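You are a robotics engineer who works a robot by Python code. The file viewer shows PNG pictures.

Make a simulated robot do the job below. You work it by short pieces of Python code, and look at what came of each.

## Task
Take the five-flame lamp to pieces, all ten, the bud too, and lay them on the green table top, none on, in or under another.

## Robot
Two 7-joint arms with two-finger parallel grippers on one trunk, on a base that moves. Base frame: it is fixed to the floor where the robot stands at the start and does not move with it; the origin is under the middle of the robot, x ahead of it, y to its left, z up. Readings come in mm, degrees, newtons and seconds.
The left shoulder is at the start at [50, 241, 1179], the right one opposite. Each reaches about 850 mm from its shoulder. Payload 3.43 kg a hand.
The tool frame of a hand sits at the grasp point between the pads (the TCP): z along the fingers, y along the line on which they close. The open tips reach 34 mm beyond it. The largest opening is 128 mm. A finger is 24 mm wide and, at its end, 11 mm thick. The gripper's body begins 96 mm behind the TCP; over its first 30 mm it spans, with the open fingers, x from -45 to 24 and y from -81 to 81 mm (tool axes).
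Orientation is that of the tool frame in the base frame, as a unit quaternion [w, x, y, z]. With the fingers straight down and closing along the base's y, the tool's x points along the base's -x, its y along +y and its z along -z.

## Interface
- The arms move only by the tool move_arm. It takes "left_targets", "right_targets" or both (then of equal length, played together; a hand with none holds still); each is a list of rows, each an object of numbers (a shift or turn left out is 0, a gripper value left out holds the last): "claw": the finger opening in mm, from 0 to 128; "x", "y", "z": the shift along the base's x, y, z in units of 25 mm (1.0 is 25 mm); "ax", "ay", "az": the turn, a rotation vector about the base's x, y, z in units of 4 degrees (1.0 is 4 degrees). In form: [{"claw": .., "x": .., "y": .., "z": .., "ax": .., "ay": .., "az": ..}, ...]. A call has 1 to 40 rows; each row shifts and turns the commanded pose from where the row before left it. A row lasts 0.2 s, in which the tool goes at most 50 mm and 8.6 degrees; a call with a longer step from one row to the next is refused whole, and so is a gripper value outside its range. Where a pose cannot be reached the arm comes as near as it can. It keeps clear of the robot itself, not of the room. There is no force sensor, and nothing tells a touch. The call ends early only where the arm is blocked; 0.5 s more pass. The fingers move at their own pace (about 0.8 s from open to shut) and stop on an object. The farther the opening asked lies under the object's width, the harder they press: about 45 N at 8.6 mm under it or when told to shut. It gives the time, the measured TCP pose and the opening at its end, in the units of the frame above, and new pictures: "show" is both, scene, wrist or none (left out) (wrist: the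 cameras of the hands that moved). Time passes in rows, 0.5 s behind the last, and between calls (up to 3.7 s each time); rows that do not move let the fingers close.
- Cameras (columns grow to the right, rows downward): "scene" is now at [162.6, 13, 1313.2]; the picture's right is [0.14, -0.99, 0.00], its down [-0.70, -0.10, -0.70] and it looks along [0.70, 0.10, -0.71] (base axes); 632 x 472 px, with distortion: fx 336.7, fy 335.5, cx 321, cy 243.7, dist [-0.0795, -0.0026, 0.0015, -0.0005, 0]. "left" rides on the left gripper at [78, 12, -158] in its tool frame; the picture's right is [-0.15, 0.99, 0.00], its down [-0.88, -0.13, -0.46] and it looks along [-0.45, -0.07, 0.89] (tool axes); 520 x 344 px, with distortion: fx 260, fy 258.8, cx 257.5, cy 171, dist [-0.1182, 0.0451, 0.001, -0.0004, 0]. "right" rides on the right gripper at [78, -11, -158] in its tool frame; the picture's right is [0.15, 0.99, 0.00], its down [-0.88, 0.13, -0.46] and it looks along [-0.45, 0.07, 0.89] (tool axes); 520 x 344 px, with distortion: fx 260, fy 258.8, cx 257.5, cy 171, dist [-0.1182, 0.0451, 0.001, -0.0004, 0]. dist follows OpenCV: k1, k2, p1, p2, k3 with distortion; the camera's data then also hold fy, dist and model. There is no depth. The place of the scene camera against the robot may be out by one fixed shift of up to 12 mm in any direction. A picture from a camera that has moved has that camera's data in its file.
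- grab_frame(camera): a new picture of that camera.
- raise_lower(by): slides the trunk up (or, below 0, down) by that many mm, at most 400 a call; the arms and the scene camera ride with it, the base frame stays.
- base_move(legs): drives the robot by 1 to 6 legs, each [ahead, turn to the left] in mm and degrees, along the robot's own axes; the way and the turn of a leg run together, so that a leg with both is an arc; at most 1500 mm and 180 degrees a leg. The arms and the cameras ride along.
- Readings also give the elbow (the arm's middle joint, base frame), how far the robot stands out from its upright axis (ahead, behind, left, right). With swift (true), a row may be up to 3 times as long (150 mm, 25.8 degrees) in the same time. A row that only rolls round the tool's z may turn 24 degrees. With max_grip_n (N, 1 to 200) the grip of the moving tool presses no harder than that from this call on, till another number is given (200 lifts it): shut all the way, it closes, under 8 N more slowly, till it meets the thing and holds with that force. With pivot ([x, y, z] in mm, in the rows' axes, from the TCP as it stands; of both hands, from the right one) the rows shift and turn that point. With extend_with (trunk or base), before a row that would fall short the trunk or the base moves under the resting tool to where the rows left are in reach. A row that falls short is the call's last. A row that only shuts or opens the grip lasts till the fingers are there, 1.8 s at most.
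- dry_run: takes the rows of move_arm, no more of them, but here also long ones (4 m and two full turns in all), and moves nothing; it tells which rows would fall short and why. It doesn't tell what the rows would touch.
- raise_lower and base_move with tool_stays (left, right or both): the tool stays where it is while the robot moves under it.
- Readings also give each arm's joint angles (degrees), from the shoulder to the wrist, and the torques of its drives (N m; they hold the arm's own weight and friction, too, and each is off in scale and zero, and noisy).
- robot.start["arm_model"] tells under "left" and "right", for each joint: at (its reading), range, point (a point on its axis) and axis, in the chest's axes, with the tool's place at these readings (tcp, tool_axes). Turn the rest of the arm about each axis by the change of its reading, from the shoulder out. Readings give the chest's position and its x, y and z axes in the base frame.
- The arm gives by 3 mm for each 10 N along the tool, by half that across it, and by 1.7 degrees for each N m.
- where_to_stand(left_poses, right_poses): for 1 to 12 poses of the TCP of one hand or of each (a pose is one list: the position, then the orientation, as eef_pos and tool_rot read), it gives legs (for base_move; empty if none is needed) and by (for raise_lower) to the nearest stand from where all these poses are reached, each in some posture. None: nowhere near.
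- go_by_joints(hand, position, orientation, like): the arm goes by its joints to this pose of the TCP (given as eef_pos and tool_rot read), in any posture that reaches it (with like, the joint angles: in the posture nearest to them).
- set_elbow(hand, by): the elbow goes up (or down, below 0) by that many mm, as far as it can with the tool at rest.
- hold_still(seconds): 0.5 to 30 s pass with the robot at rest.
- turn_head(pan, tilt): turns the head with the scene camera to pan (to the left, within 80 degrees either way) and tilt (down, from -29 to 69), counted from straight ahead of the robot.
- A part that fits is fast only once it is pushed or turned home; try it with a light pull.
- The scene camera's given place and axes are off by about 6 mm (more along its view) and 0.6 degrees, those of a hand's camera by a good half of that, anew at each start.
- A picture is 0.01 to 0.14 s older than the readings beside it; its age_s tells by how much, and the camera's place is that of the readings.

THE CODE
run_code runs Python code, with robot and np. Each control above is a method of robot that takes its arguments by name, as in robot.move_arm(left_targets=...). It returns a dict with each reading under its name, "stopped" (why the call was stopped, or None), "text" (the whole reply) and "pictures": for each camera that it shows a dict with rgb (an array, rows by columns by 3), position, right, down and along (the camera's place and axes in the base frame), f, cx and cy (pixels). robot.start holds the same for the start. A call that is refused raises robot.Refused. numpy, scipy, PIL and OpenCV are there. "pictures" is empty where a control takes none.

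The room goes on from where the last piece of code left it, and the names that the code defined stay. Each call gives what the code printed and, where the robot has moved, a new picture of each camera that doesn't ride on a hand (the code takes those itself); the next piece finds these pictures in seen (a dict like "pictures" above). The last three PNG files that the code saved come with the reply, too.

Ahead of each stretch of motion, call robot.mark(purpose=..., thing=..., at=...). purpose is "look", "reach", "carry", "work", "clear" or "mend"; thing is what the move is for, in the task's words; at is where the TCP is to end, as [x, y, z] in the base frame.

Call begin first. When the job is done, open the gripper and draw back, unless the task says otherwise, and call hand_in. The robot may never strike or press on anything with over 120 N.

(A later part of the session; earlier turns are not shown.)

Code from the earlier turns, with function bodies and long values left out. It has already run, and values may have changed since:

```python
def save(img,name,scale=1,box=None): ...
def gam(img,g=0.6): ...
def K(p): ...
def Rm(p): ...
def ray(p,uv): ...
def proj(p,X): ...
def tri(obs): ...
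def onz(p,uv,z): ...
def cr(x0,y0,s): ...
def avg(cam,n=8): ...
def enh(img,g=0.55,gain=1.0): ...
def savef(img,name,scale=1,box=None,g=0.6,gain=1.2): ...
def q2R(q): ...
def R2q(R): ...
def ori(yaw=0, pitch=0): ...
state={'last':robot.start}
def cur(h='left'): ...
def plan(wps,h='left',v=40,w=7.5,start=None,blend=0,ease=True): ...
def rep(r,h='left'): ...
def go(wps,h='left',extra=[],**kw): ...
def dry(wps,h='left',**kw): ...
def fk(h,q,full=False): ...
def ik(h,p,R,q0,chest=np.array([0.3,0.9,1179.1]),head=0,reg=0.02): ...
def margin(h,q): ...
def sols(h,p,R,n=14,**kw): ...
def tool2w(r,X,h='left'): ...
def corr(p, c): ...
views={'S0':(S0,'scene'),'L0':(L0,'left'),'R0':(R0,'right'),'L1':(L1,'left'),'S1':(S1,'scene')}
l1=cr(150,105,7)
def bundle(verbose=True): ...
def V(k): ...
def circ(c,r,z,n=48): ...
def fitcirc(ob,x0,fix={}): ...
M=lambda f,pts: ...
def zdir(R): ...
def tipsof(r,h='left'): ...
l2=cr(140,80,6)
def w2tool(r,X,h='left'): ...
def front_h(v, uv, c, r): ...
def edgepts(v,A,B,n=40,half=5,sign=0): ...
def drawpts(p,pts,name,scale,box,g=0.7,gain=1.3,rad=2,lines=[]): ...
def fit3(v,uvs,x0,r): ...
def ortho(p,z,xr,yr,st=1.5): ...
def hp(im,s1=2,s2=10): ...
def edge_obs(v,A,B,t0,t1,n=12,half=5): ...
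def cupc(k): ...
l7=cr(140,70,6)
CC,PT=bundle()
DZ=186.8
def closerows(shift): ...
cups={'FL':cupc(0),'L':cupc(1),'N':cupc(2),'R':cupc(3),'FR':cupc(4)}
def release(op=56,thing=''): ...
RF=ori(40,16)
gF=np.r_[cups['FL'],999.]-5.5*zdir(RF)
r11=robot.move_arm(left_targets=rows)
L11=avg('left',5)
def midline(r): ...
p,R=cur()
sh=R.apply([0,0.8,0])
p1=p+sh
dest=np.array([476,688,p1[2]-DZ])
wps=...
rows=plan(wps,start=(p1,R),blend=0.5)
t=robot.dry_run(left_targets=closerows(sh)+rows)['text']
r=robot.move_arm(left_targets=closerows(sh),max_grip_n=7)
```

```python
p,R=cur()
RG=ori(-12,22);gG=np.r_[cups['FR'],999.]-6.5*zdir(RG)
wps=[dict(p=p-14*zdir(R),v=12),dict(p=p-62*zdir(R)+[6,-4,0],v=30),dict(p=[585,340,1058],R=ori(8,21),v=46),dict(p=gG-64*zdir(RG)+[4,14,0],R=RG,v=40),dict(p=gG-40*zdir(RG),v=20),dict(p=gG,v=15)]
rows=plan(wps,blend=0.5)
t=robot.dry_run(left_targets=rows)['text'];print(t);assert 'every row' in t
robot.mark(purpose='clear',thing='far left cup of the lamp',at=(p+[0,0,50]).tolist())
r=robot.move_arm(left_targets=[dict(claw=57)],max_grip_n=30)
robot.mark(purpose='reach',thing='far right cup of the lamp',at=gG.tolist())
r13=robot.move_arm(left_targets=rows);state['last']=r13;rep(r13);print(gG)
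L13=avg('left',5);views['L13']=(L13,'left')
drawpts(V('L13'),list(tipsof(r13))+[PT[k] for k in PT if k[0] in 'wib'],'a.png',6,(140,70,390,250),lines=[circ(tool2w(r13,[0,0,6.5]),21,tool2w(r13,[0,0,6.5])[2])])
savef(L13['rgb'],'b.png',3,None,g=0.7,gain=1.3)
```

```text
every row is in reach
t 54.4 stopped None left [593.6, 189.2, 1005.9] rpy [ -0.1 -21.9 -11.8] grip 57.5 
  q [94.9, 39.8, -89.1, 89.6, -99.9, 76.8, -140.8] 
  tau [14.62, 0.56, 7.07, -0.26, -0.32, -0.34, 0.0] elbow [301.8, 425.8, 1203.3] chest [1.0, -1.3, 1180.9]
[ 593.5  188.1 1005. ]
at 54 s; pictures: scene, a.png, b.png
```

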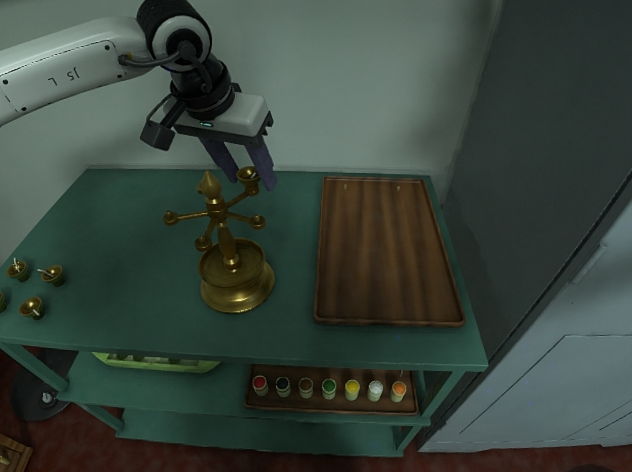

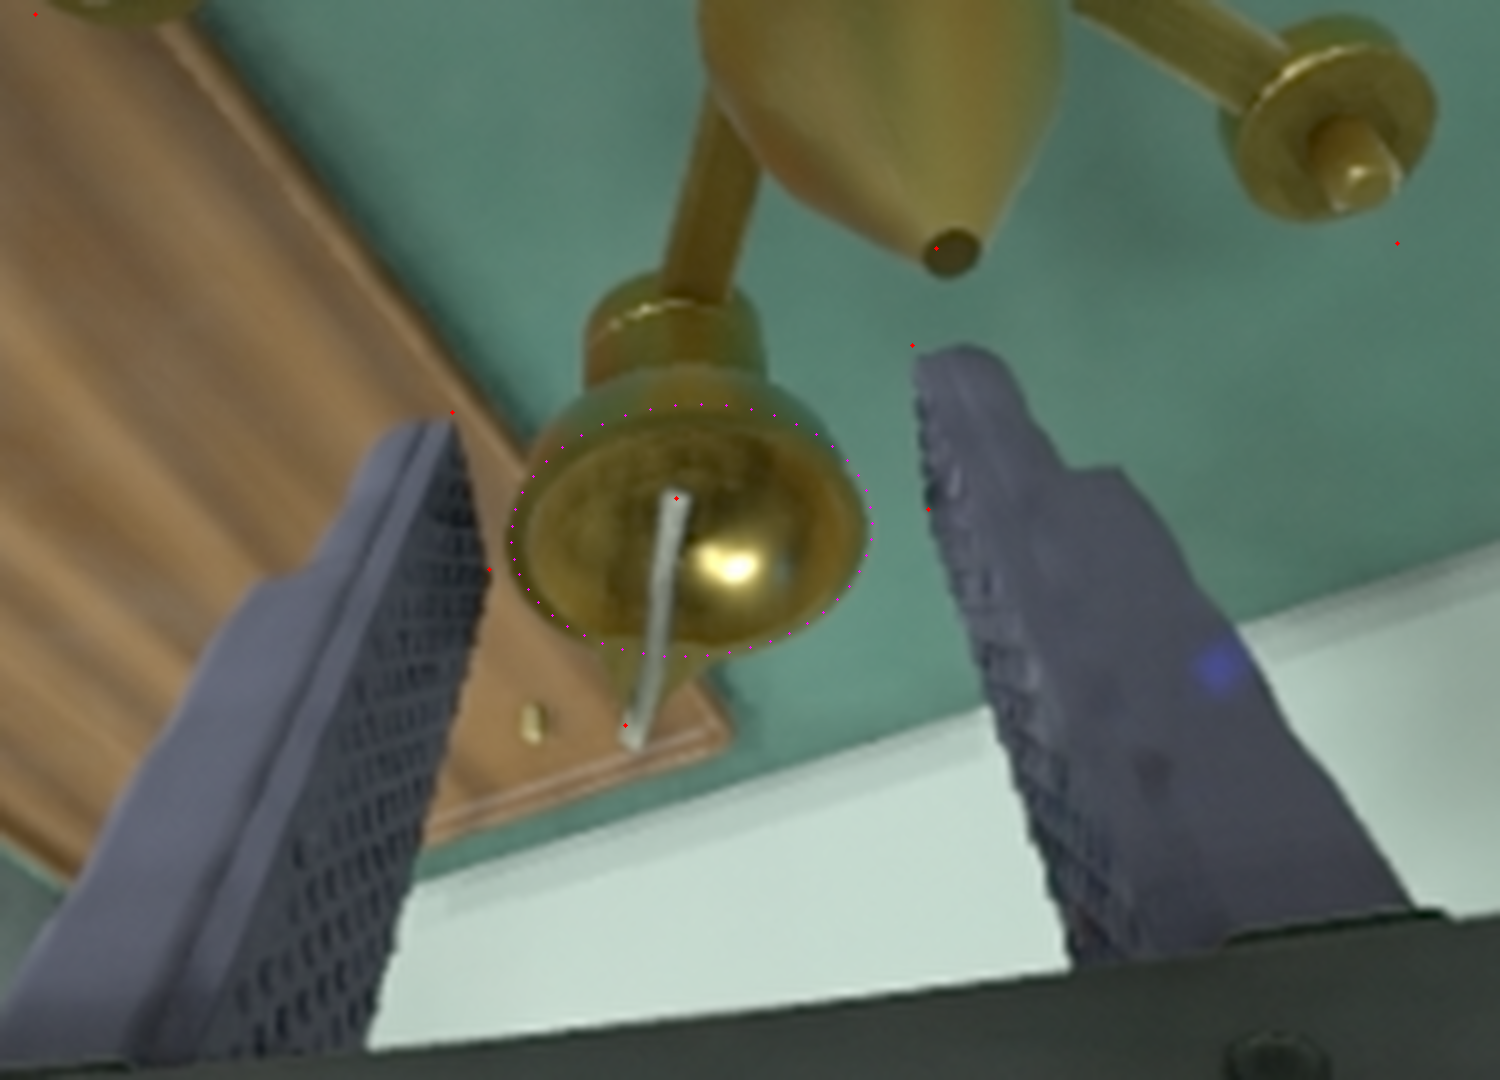

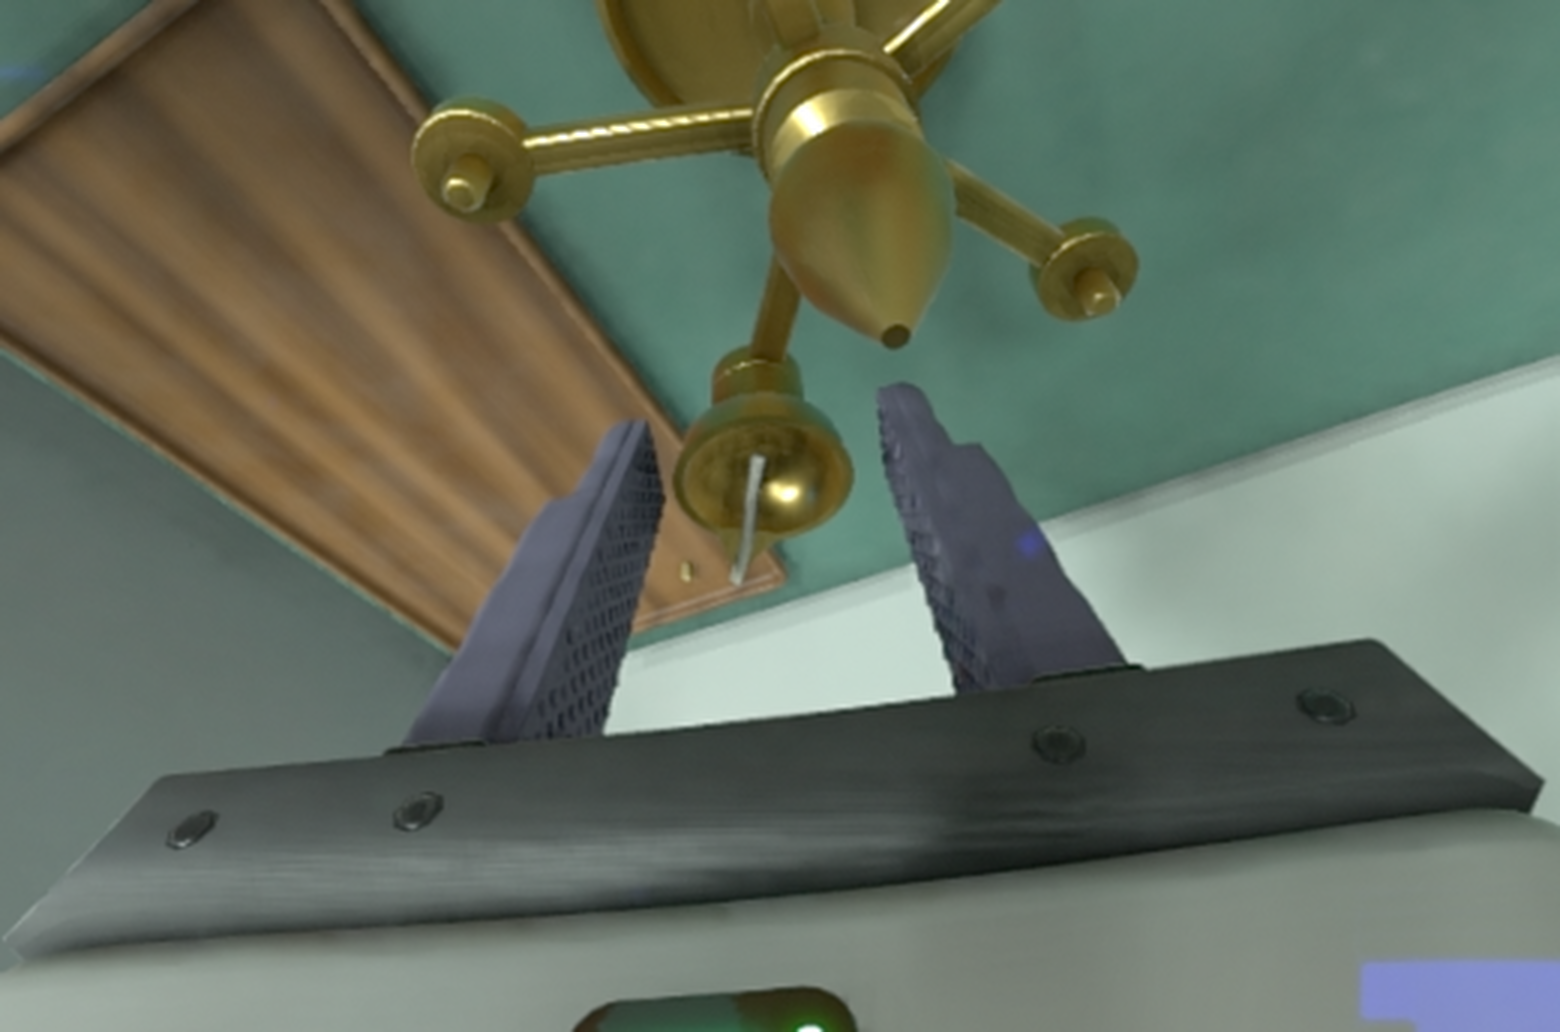

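```python
p,R=cur();sh=R.apply([0,-0.9,0]);sh[2]=0
p1=p+sh;dest=np.array([553,632,p1[2]-DZ])
wps=[dict(p=p1+[0,0,12],v=7),dict(p=p1+[0,0,38],v=15),dict(p=[606,240,p1[2]+46],R=ori(-6,21.9),v=34),dict(p=[604,340,p1[2]+30],R=ori(8,21.9),v=46),dict(p=dest+[8,-45,105],R=ori(36,21.9),v=46),dict(p=dest+[0,0,48],R=ori(40,21.9),v=36),dict(p=dest+[0,0,8],v=21),dict(p=dest,v=6)]
rows=plan(wps,start=(p1,R),blend=0.5)
t=robot.dry_run(left_targets=closerows(sh)+rows)['text'];print(t);assert 'every row' in t
r=robot.move_arm(left_targets=closerows(sh),max_grip_n=7);rep(r)
if 36<r['left_grip_width']<44:
    robot.mark(purpose='carry',thing='far right cup of the lamp',at=dest.tolist())
    r14=robot.move_arm(left_targets=rows,show='wrist');state['last']=r14;rep(r14)
    L14=r14['pictures']['left'];savef(L14['rgb'].astype(float),'a.png',3,None,g=0.7,gain=1.3)
    S14=avg('scene',10);views['S14']=(S14,'scene')
    savef(S14['rgb'],'b.png',8,(150,160,290,320),g=0.7,gain=2)
```

```text
every row is in reach
t 56.4 stopped None left [593.6, 188.8, 1006.0] rpy [ -0.1 -21.9 -11.8] grip 38.3 
  q [94.9, 39.8, -89.1, 89.6, -100.0, 76.8, -140.8] 
  tau [14.42, 0.25, 6.7, -0.43, -0.21, -0.32, -0.05] elbow [301.8, 425.8, 1203.3] chest [1.1, -1.3, 1180.9]
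t 60.5 stopped None left [553.2, 633.0, 817.6] rpy [  0.1 -22.1  39.9] grip 38.3 
  q [72.8, 61.3, -91.9, 51.2, -99.0, 52.8, -144.3] 
  tau [12.19, 4.16, 4.95, -0.5, -0.28, -0.46, 0.0] elbow [210.8, 502.1, 1127.9] chest [1.1, -1.2, 1181.0]
at 61 s; pictures: scene, a.png, b.png
```

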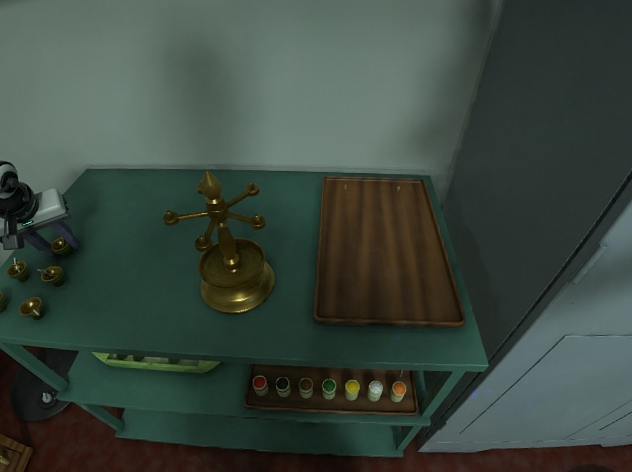

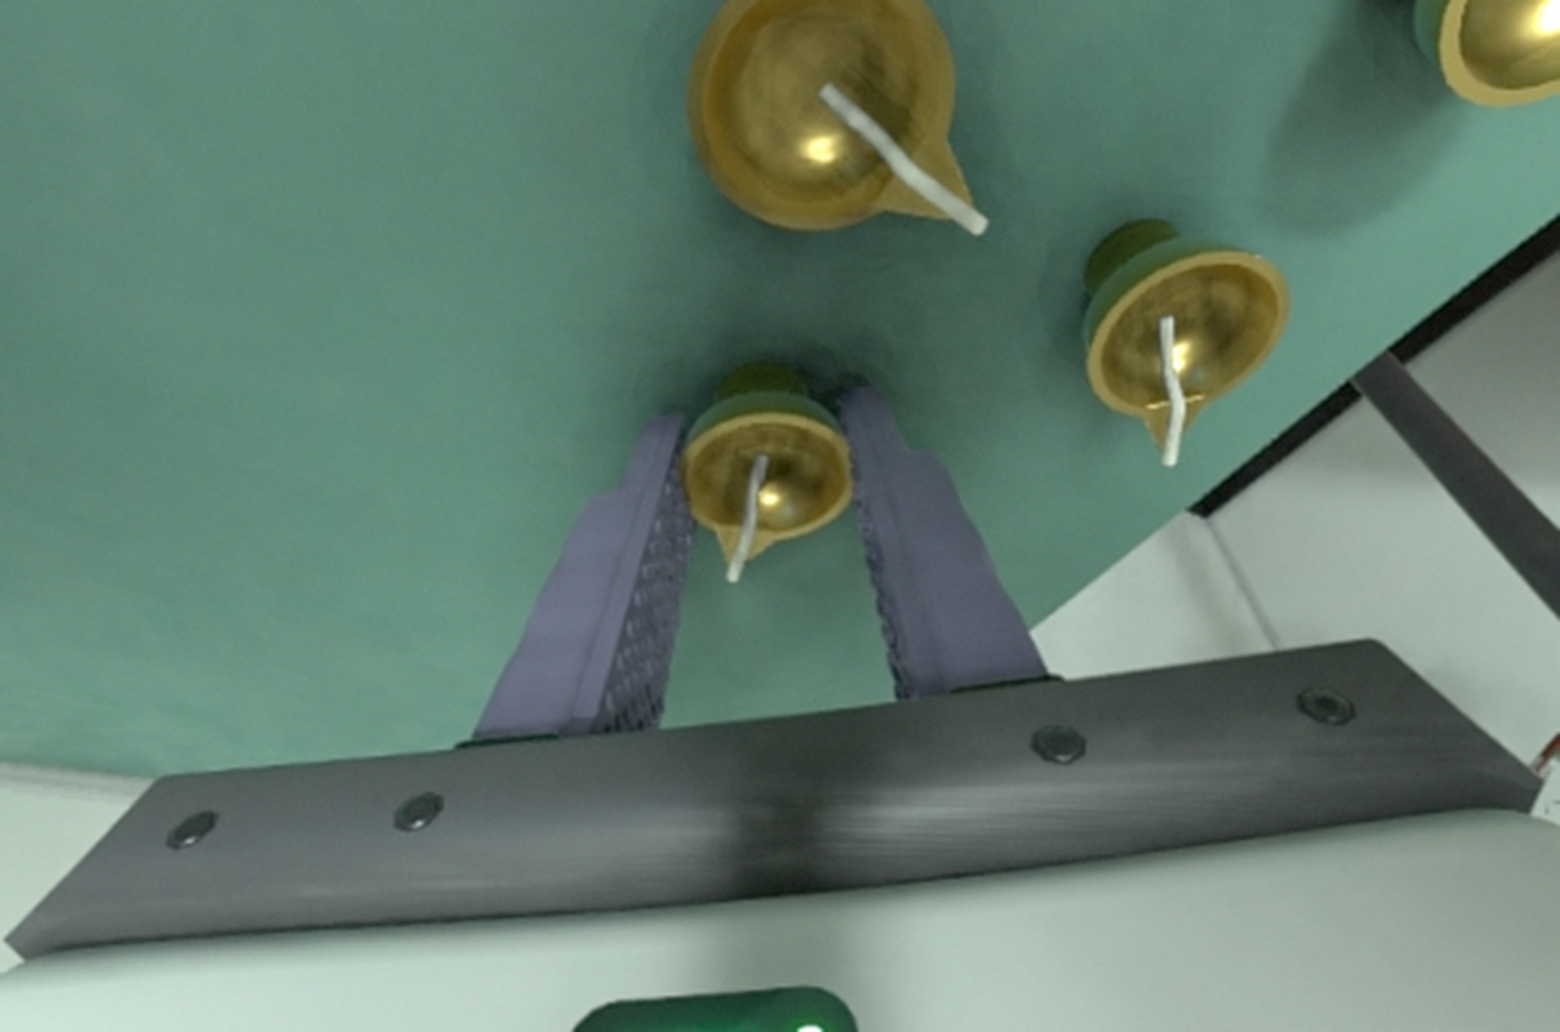

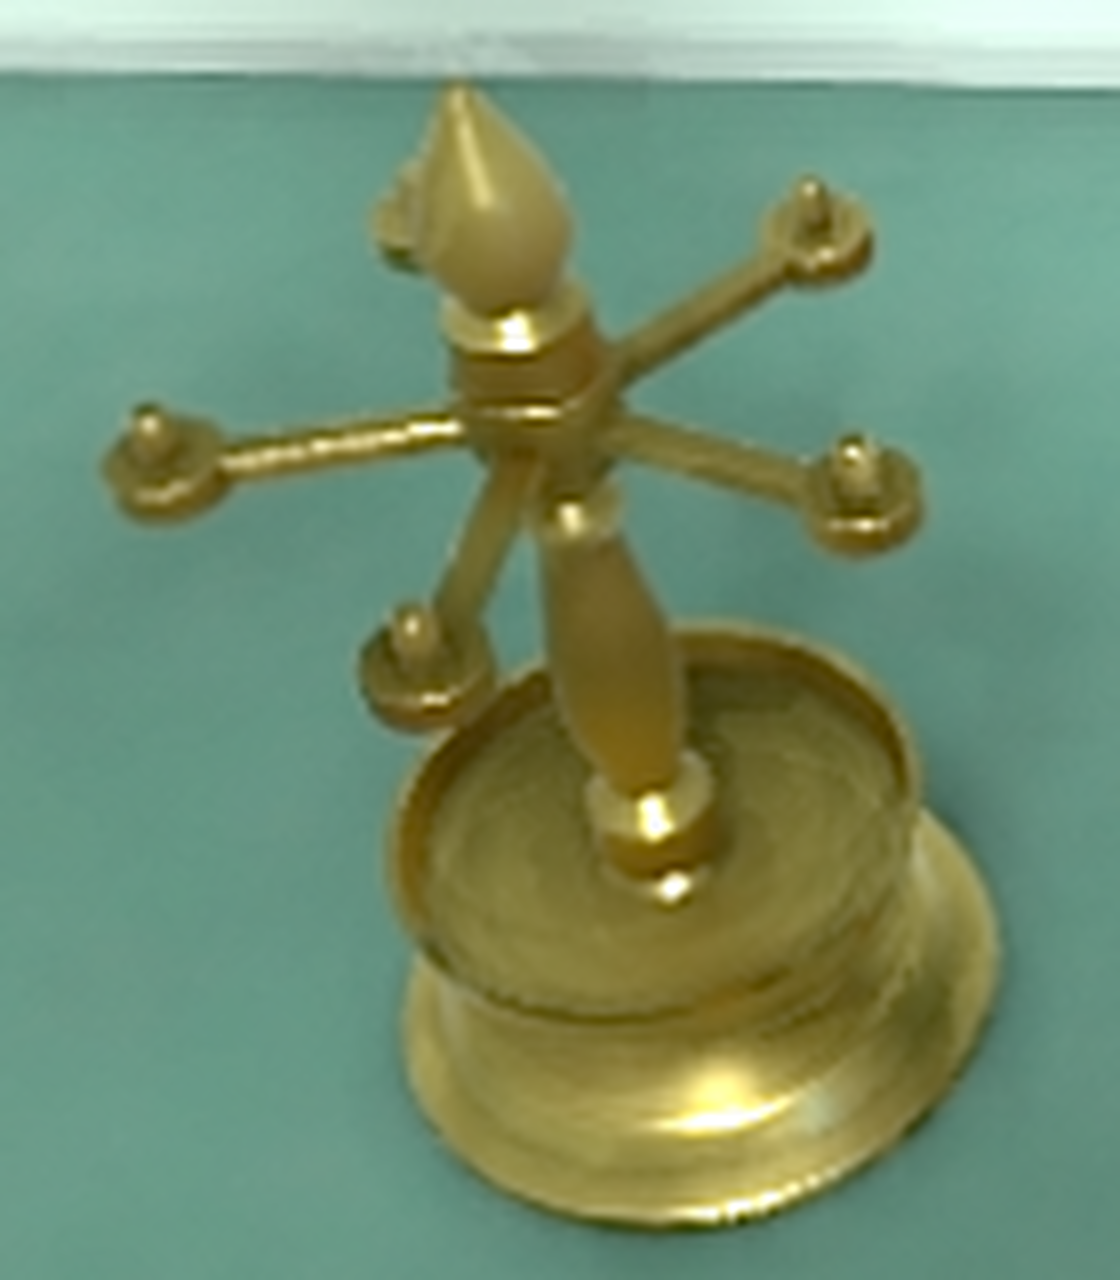

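```python
l3x=cr(0,0,3);s14=cr(150,160,8)
print('bud tip',tri([(V('L13'),l7(950,252)),(V('L11'),l7(577,146)),(V('L7'),l7(250,40)),(V('L1'),l1(788,742))]))
AX=np.array([535.0,225.9])
def sil(v,uv):
    o,d=ray(V(v),uv);t=((AX-o[:2])@d[:2])/(d[:2]@d[:2]);X=o+t*d;return round(float(np.linalg.norm(X[:2]-AX)),1),round(float(X[2]),1)
for nm,a,b in [('bud belly',(420,235),(573,220)),('bud sleeve top',(440,318),(590,305)),('bud sleeve bot',(453,385),(603,360)),('hub',(462,410),(618,400)),('stem neck',(540,560),(628,545)),('stem belly',(550,670),(683,665)),('stem sleeve top',(587,800),(710,785)),('stem sleeve bot',(600,850),(720,830))]:
    print(nm,sil('S14',s14(*a)),sil('S14',s14(*b)))
for nm,a,b in [('bud belly',(690,900),(887,900)),('sleeve top',(690,800),(871,800)),('sleeve bot',(681,745),(866,735)),('hub top',(672,735),(870,720))]:
    print('L2',nm,sil('L2',l2(*a)),sil('L2',l2(*b)))
print('L2 front: sleeve top',front_h('L2',l2(775,750),AX,14),'sleeve bot',front_h('L2',l2(768,680),AX,14),'hub top',front_h('L2',l2(765,671),AX,15.5))
print('L9 front: sleeve top',front_h('L9',l7(835,922),AX,14),'sleeve bot',front_h('L9',l7(828,860),AX,14),'hub top',front_h('L9',l7(826,850),AX,15.5))
print('S14 front: sleeve top',front_h('S14',s14(518,355),AX,14),'hub top',front_h('S14',s14(528,412),AX,15.5),'hub bot',front_h('S14',s14(560,495),AX,15.5),'collar',front_h('S14',s14(575,540),AX,9),'stem sleeve top',front_h('S14',s14(655,838),AX,14),'bot',front_h('S14',s14(665,873),AX,14),front_h('S14',s14(670,908),AX,14))
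```

```text
bud tip (array([ 533.5,  225.9, 1044.4]), [0.8, 0.3, 0.3, 1.2])
bud belly (13.1, 1013.0) (14.5, 1008.5)
bud sleeve top (14.0, 993.8) (13.7, 988.5)
bud sleeve bot (15.3, 977.8) (13.5, 974.9)
hub (15.1, 971.3) (14.3, 964.3)
stem neck (9.1, 928.5) (8.9, 926.3)
stem belly (13.8, 897.8) (13.6, 888.8)
stem sleeve top (14.6, 856.1) (12.6, 849.7)
stem sleeve bot (15.2, 839.0) (12.1, 834.1)
L2 bud belly (13.8, 1008.5) (14.5, 1011.8)
L2 sleeve top (13.3, 988.8) (14.5, 992.4)
L2 sleeve bot (14.4, 976.8) (15.3, 978.6)
L2 hub top (15.8, 974.6) (16.4, 975.5)
L2 front: sleeve top [521.  226.6 992.3] sleeve bot [521.  226.6 977.1] hub top [519.5 226.3 976.7]
L9 front: sleeve top [528.9 213.3 992.2] sleeve bot [528.9 213.3 977.9] hub top [528.5 211.8 977.5]
S14 front: sleeve top [522.  220.6 991. ] hub top [520.3 220.9 978.4] hub bot [520.9 219.5 956.7] collar [526.7 222.5 938.8] stem sleeve top [521.8 221.2 852. ] bot [521.8 221.3 839.8] [521.4 222.4 827.4]
at 61 s; pictures: none, as the robot has not moved
```

```python
AX=np.array([534.6,225.9])
p,R=cur()
RB=ori(25,0);gB=np.r_[AX,1015.]
wps=[dict(p=p-14*zdir(R),v=12),dict(p=p-62*zdir(R)+[8,-2,0],v=30),dict(p=[535,330,1085],R=ori(28,3),claw=48,v=46),dict(p=gB+[0,8,84],R=RB,v=36),dict(p=gB+[0,0,62],v=22),dict(p=gB+[0,0,20],v=21),dict(p=gB,v=12)]
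rows=plan(wps,blend=0.5)
t=robot.dry_run(left_targets=rows)['text'];print(t);assert 'every row' in t
robot.mark(purpose='clear',thing='far right cup of the lamp',at=(p+[0,0,50]).tolist())
r=robot.move_arm(left_targets=[dict(claw=57)],max_grip_n=30)
robot.mark(purpose='reach',thing='bud of the lamp',at=gB.tolist())
r15=robot.move_arm(left_targets=rows);state['last']=r15;rep(r15)
L15=avg('left',5);views['L15']=(L15,'left');S15=avg('scene',5);views['S15']=(S15,'scene')
c=tool2w(r15,[0,0,20])
drawpts(V('L15'),list(tipsof(r15))+[np.r_[c[:2],1044.4]],'a.png',6,(140,60,390,260),lines=[circ(c,14.3,z) for z in (977.5,992,1010)])
```

```text
every row is in reach
t 65.4 stopped None left [534.7, 226.0, 1017.0] rpy [-0.2  0.3 25.1] grip 48.2 
  q [98.7, 37.9, -90.5, 80.6, -83.6, 95.9, -111.8] 
  tau [14.21, 0.29, 6.34, -0.36, -0.03, -0.1, -0.04] elbow [304.0, 414.1, 1220.7] chest [1.1, -1.3, 1181.4]
at 65 s; pictures: scene, a.png
```

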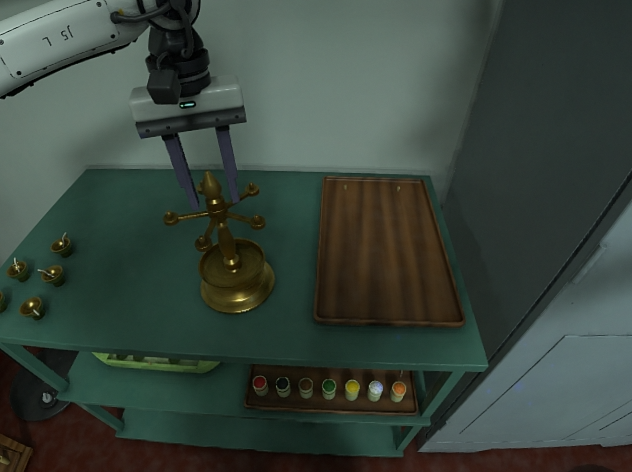

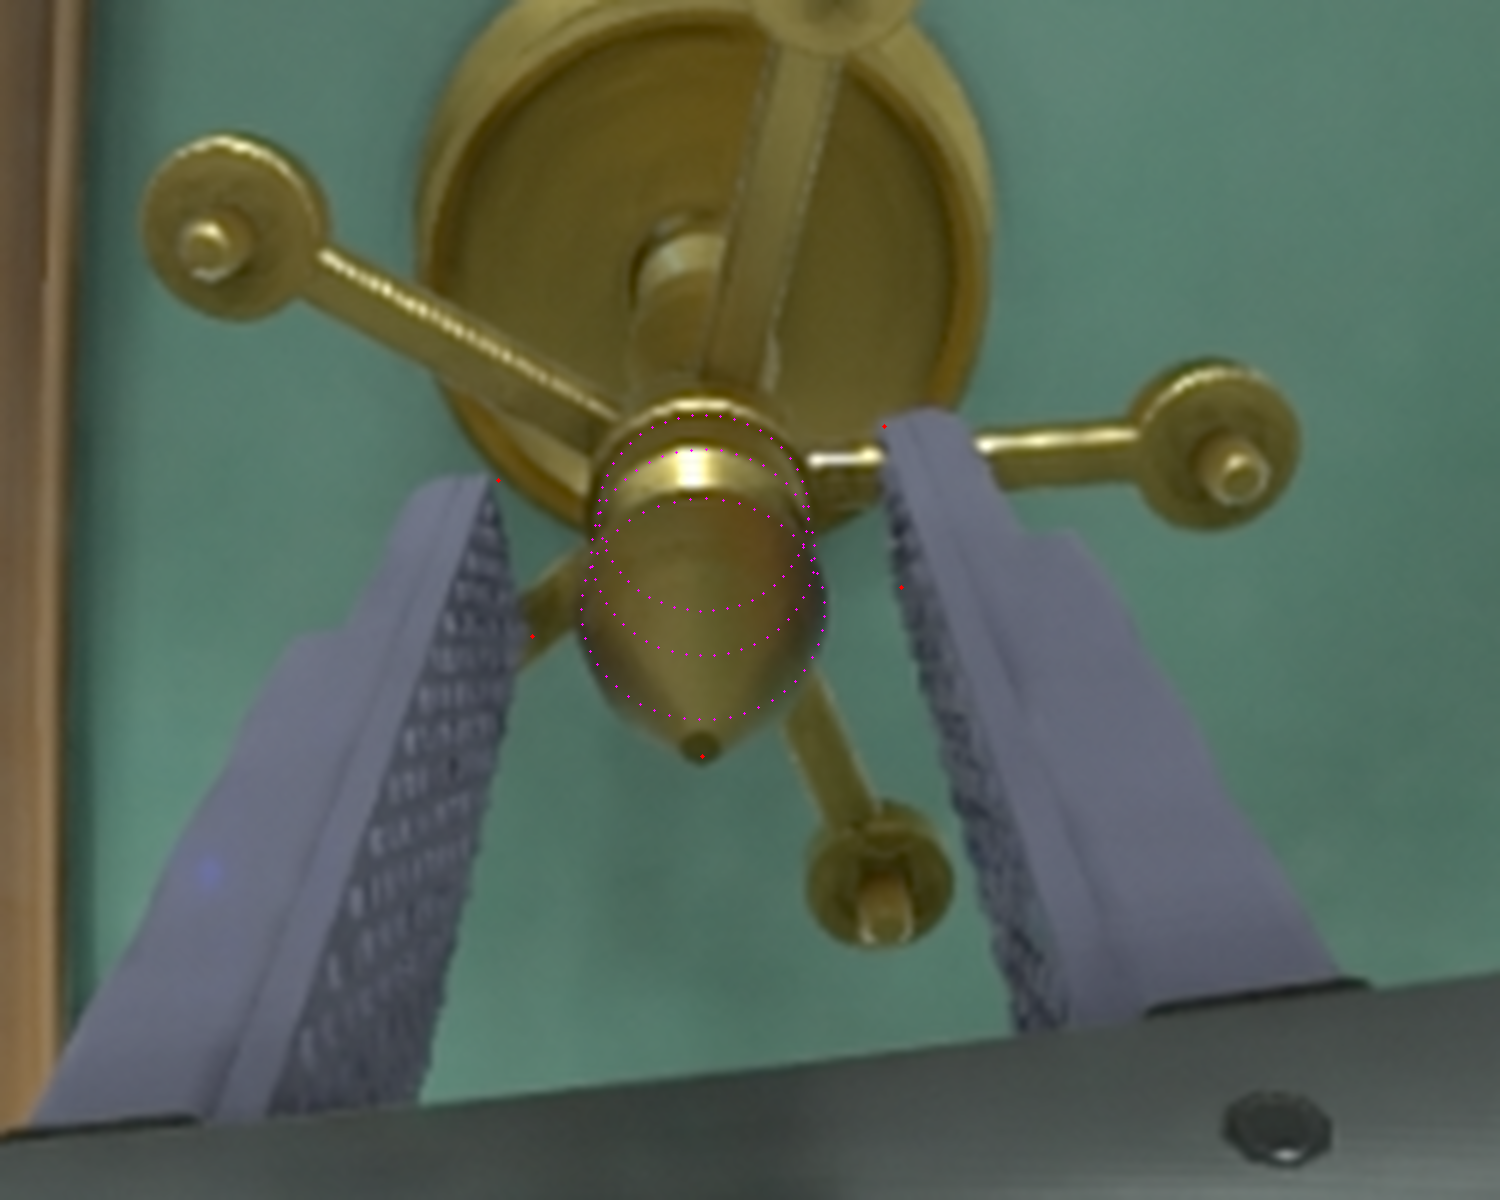

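```python
l15=cr(140,60,6)
print('boss R',fitcirc({'L15':M(l15,[(143,225),(170,160),(232,139),(300,170),(322,235),(295,298),(235,322),(168,290)]),'L13':M(l3x,[(413,160),(435,122),(475,112),(520,135),(530,175),(510,212),(475,224),(432,205)])},[517,156,966,12.5]))
print('boss FL',fitcirc({'L15':M(l15,[(806,885),(830,835),(880,820),(935,840),(953,885),(930,935),(880,950),(830,932)]),'L13':M(l7,[(1237,150),(1270,85),(1345,47),(1415,60),(1437,110),(1400,185),(1320,222),(1255,200)])},[590,272,966,12.5]))
p,R=cur();sh=R.apply([0,0.4,0]);sh[2]=-1.5
robot.mark(purpose='work',thing='bud of the lamp',at=(p+sh+[0,0,8]).tolist())
rows=[dict(x=sh[0]/25,y=sh[1]/25,z=sh[2]/25,claw=38),dict(claw=0),dict(z=2/25),dict(z=3/25),dict(z=3/25)]
r16=robot.move_arm(left_targets=rows,max_grip_n=10);state['last']=r16;rep(r16)
L16=avg('left',4);S16=avg('scene',4);views['L16']=(L16,'left');views['S16']=(S16,'scene')
savef(L16['rgb'],'a.png',6,(140,60,390,260),g=0.7,gain=1.3)
savef(np.hstack([S15['rgb'][160:320,155:285],S16['rgb'][160:320,155:285]]),'b.png',6,None,g=0.7,gain=2)
```

```text
boss R (array([517.5, 154.5, 966.8,  12.2]), np.float64(1.1))
boss FL (array([588.6, 272.2, 972.2,  12. ]), np.float64(1.5))
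t 68.1 stopped None left [534.3, 226.8, 1020.7] rpy [-0.1  0.5 25.1] grip 29.8 
  q [99.1, 37.9, -90.2, 80.5, -83.4, 96.5, -111.9] 
  tau [18.9, 0.46, 8.83, -1.01, -0.01, -0.09, -0.1] elbow [304.5, 414.3, 1220.7] chest [0.2, 0.1, 1181.2]
at 68 s; pictures: scene, a.png, b.png
```

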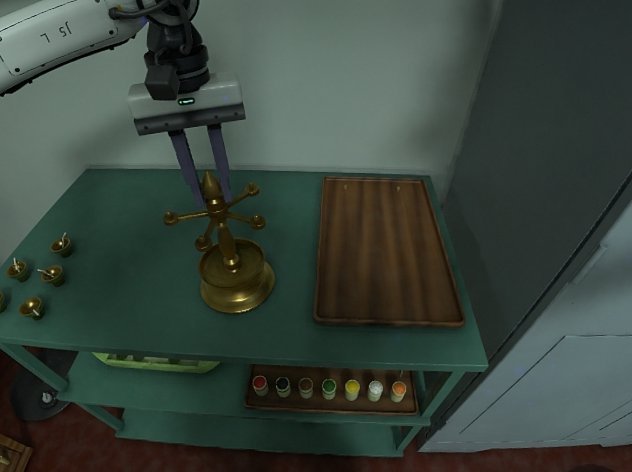

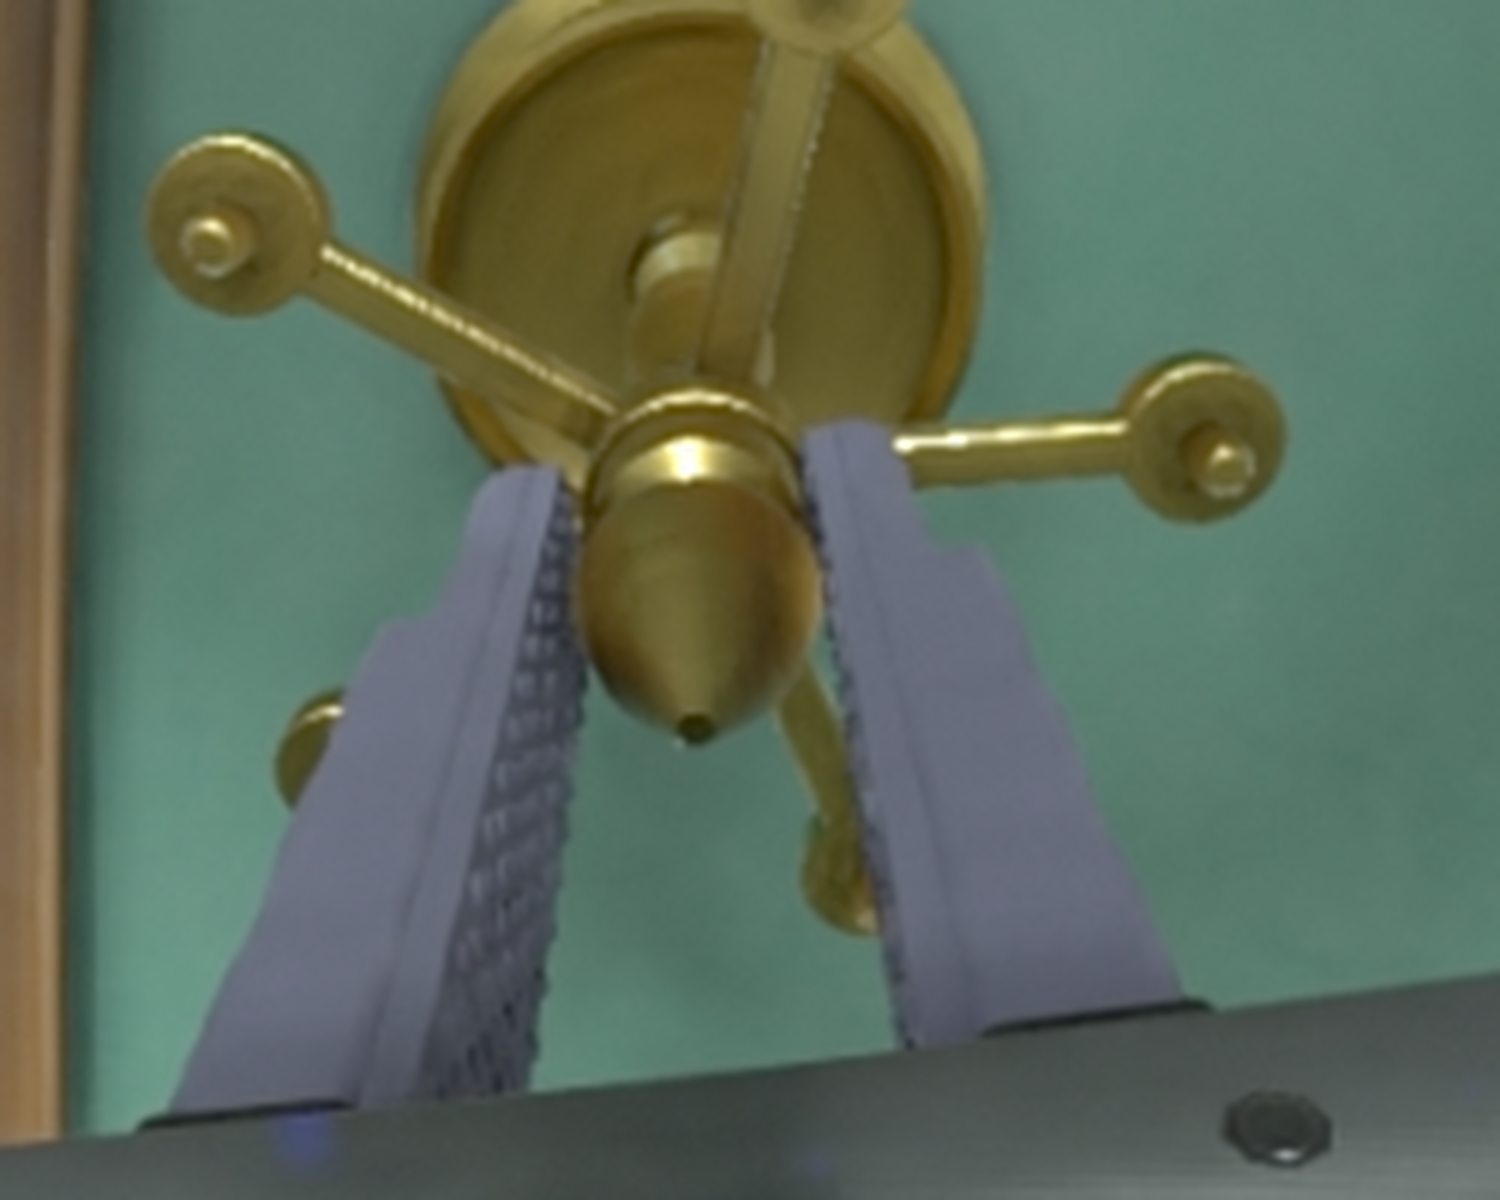

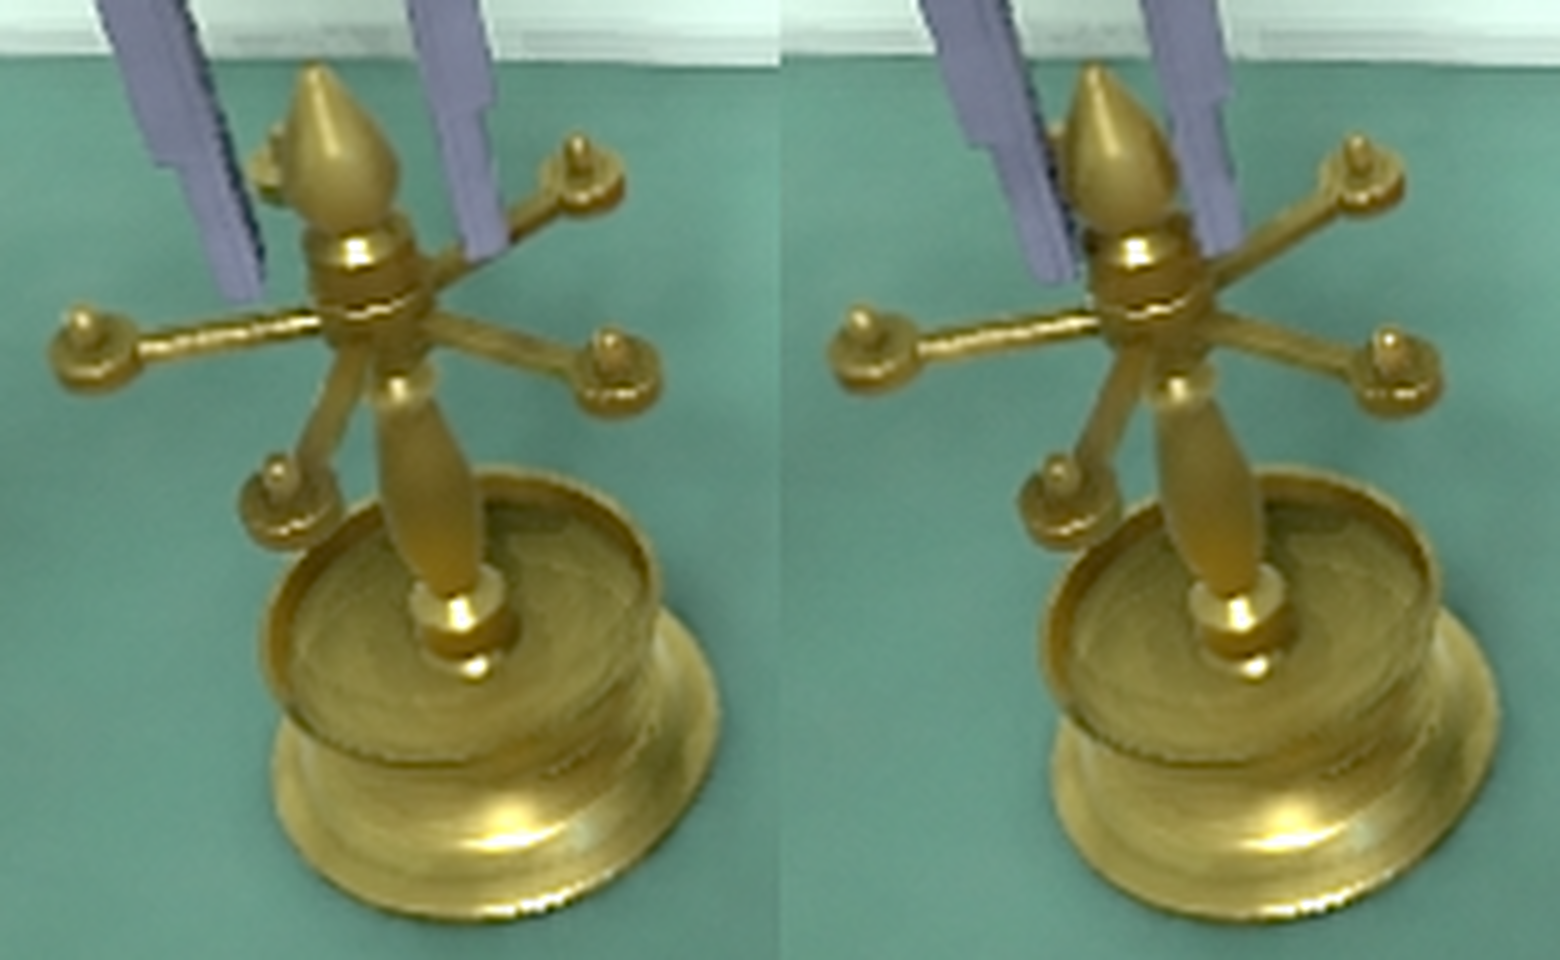

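```python
p,R=cur()
robot.mark(purpose='work',thing='bud of the lamp',at=(p+[0,0,-5]).tolist())
rows=[dict(claw=34,z=-3/25),dict(z=-4.5/25),dict(claw=0)]+[dict(az=7.5/4)]*6
r17=robot.move_arm(left_targets=rows,max_grip_n=25);state['last']=r17;rep(r17)
L17=avg('left',4);S17=avg('scene',6);views['L17']=(L17,'left');views['S17']=(S17,'scene')
savef(L17['rgb'],'a.png',6,(140,60,390,260),g=0.7,gain=1.3)
savef(np.hstack([S15['rgb'][160:320,155:285],S17['rgb'][160:320,155:285]]),'b.png',6,None,g=0.7,gain=2)
```

```text
t 70.9 stopped None left [535.4, 225.5, 1015.6] rpy [ 0.  -0.2 69.9] grip 28.8 
  q [99.9, 37.8, -92.4, 81.0, -83.0, 94.8, -66.8] 
  tau [14.82, -1.89, 6.84, -0.22, 0.41, -0.48, 0.01] elbow [304.5, 416.1, 1225.4] chest [0.2, 0.9, 1180.8]
at 71 s; pictures: scene, a.png, b.png
```

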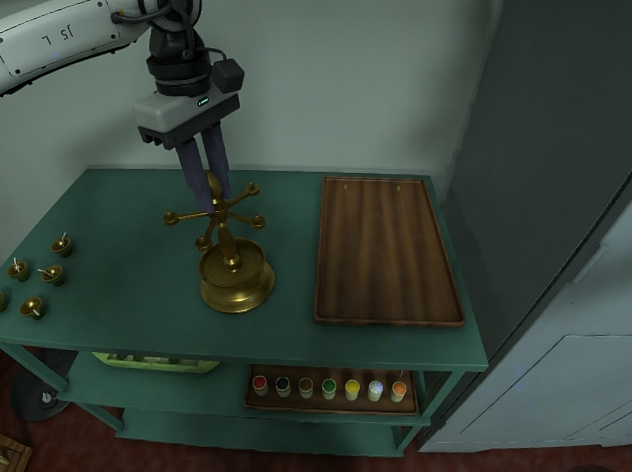

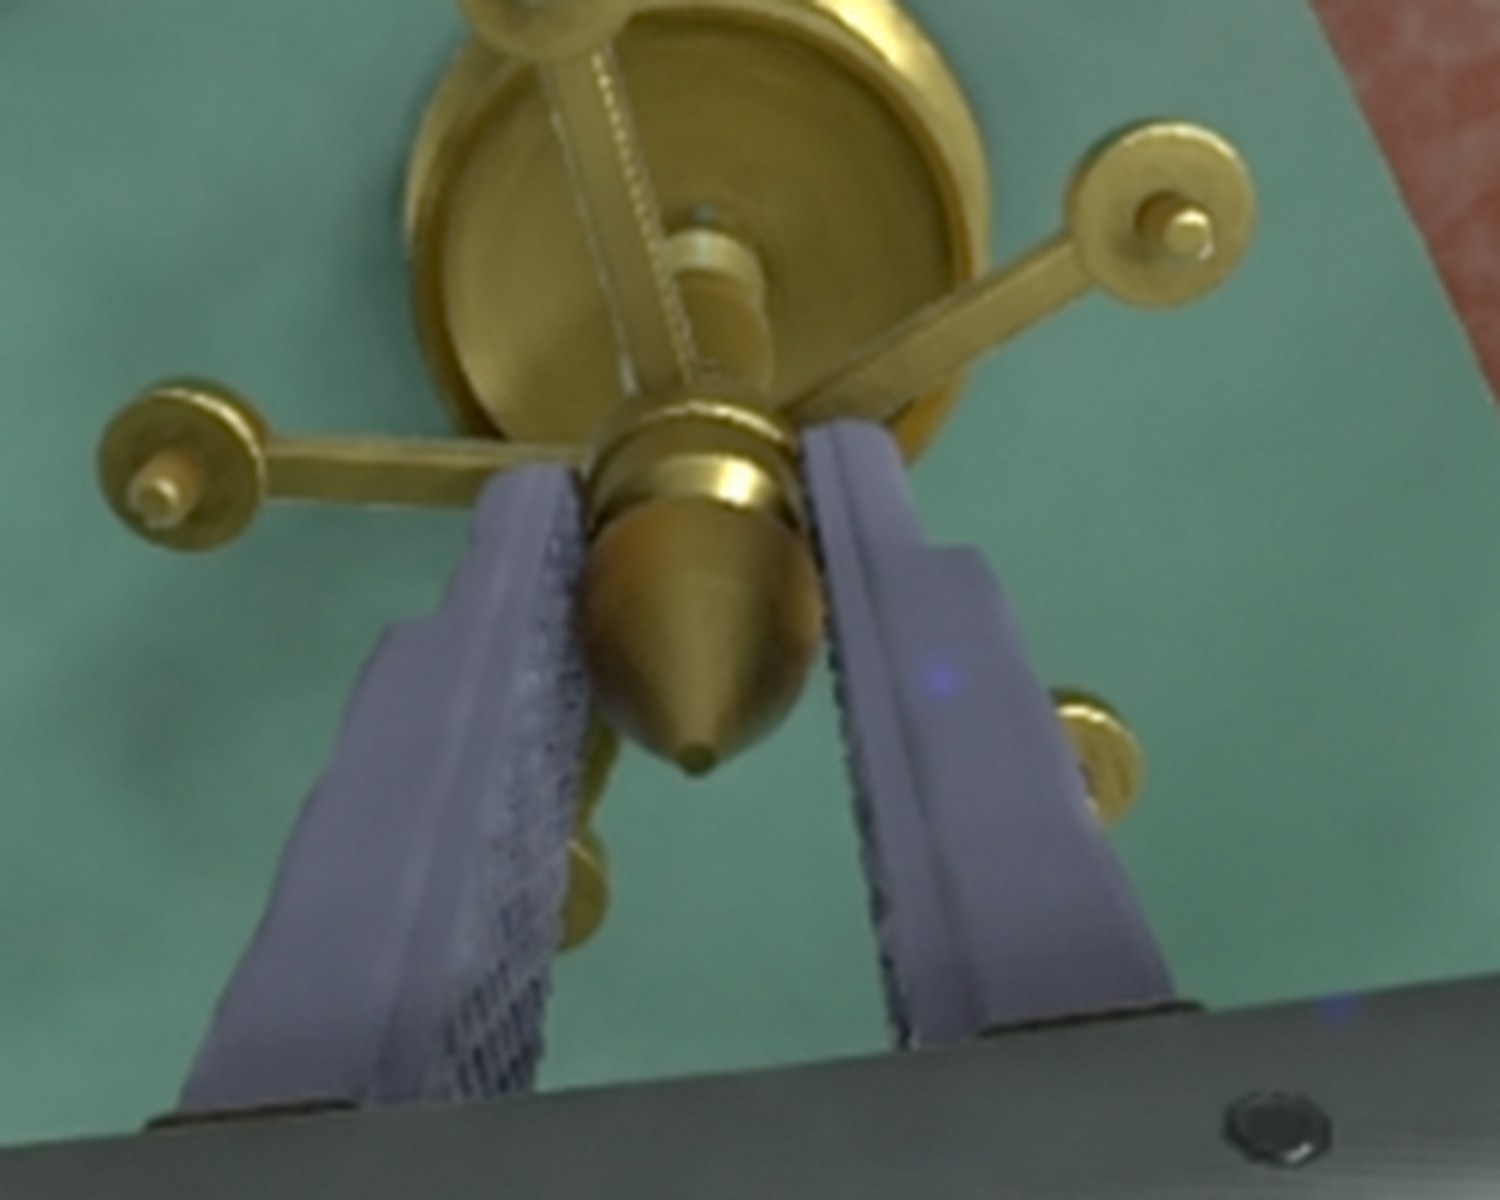

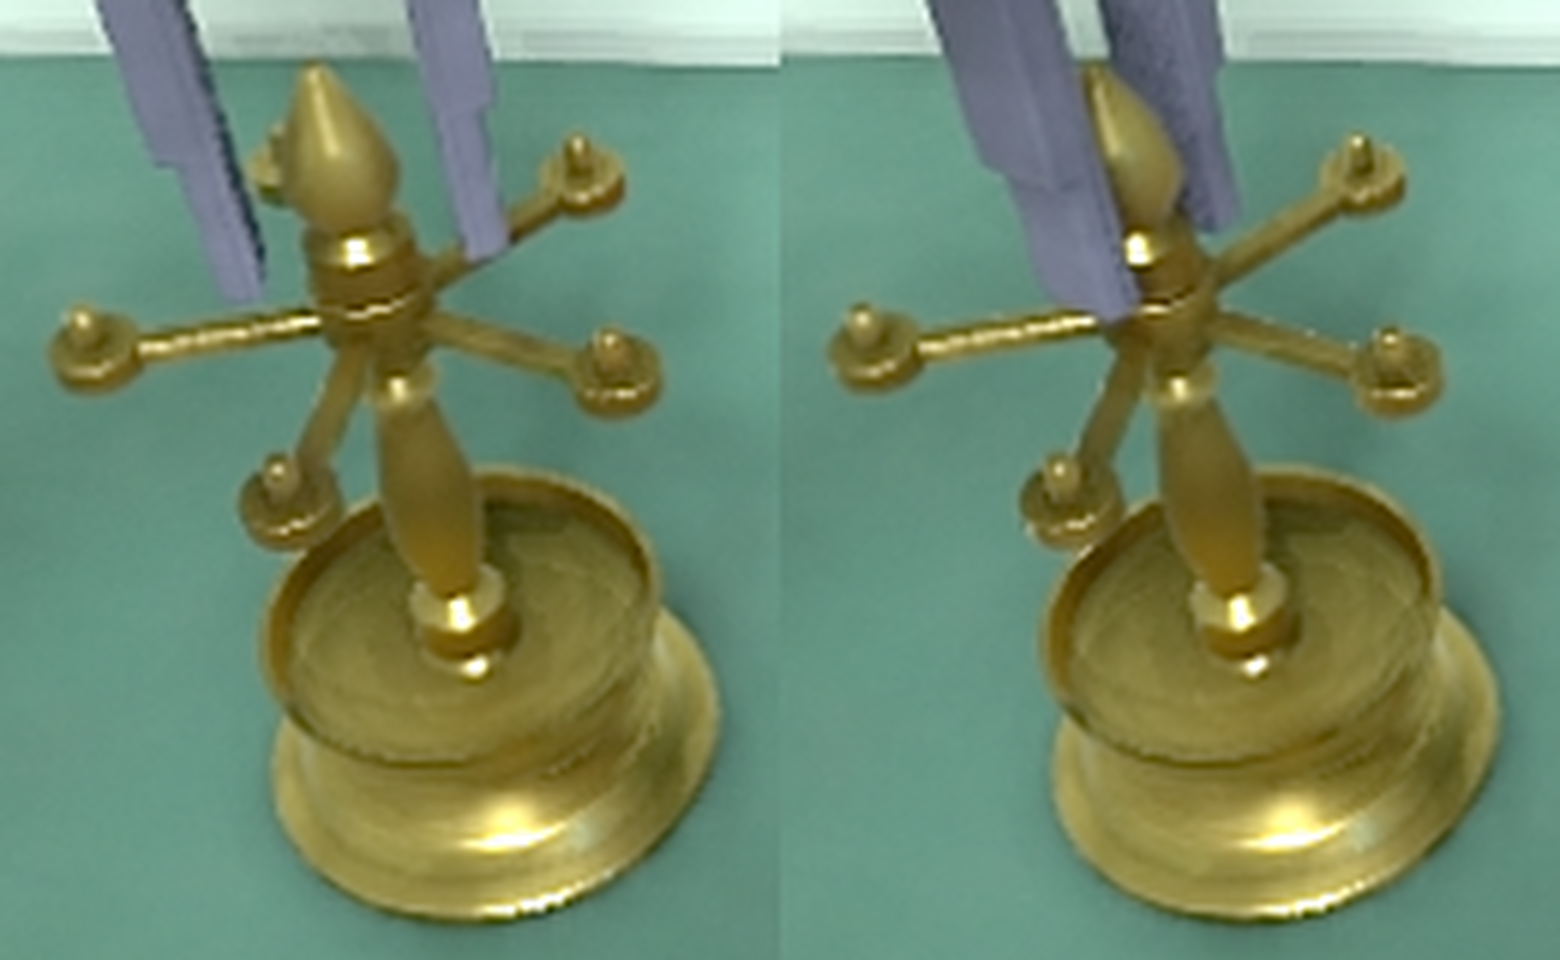

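```python
p,R=cur()
robot.mark(purpose='work',thing='bud of the lamp',at=(p+[0,0,2]).tolist())
rows=[dict(z=1.5/25,az=7/4)]+[dict(az=18/4)]*6+[dict(z=0.7/25,az=8/4)]+[dict(az=18/4)]*5+[dict(az=9/4)]
print(robot.dry_run(left_targets=rows)['text'])
r18=robot.move_arm(left_targets=rows);state['last']=r18;rep(r18)
L18=avg('left',4);S18=avg('scene',6);views['L18']=(L18,'left');views['S18']=(S18,'scene')
savef(L18['rgb'],'a.png',6,(140,60,390,260),g=0.7,gain=1.3)
savef(np.hstack([S15['rgb'][160:320,155:285],S18['rgb'][160:320,155:285]]),'b.png',6,None,g=0.7,gain=2)
```

```text
every row is in reach
t 74.0 stopped None left [535.3, 227.2, 1016.9] rpy [ -0.2   0.4 -67.8] grip 28.8 
  q [106.4, 37.0, -102.5, 80.6, -76.9, 90.1, 154.4] 
  tau [17.19, -2.77, 8.36, -1.03, 0.56, -0.79, 0.01] elbow [299.4, 412.6, 1246.6] chest [0.4, 1.2, 1180.8]
at 74 s; pictures: scene, a.png, b.png
```

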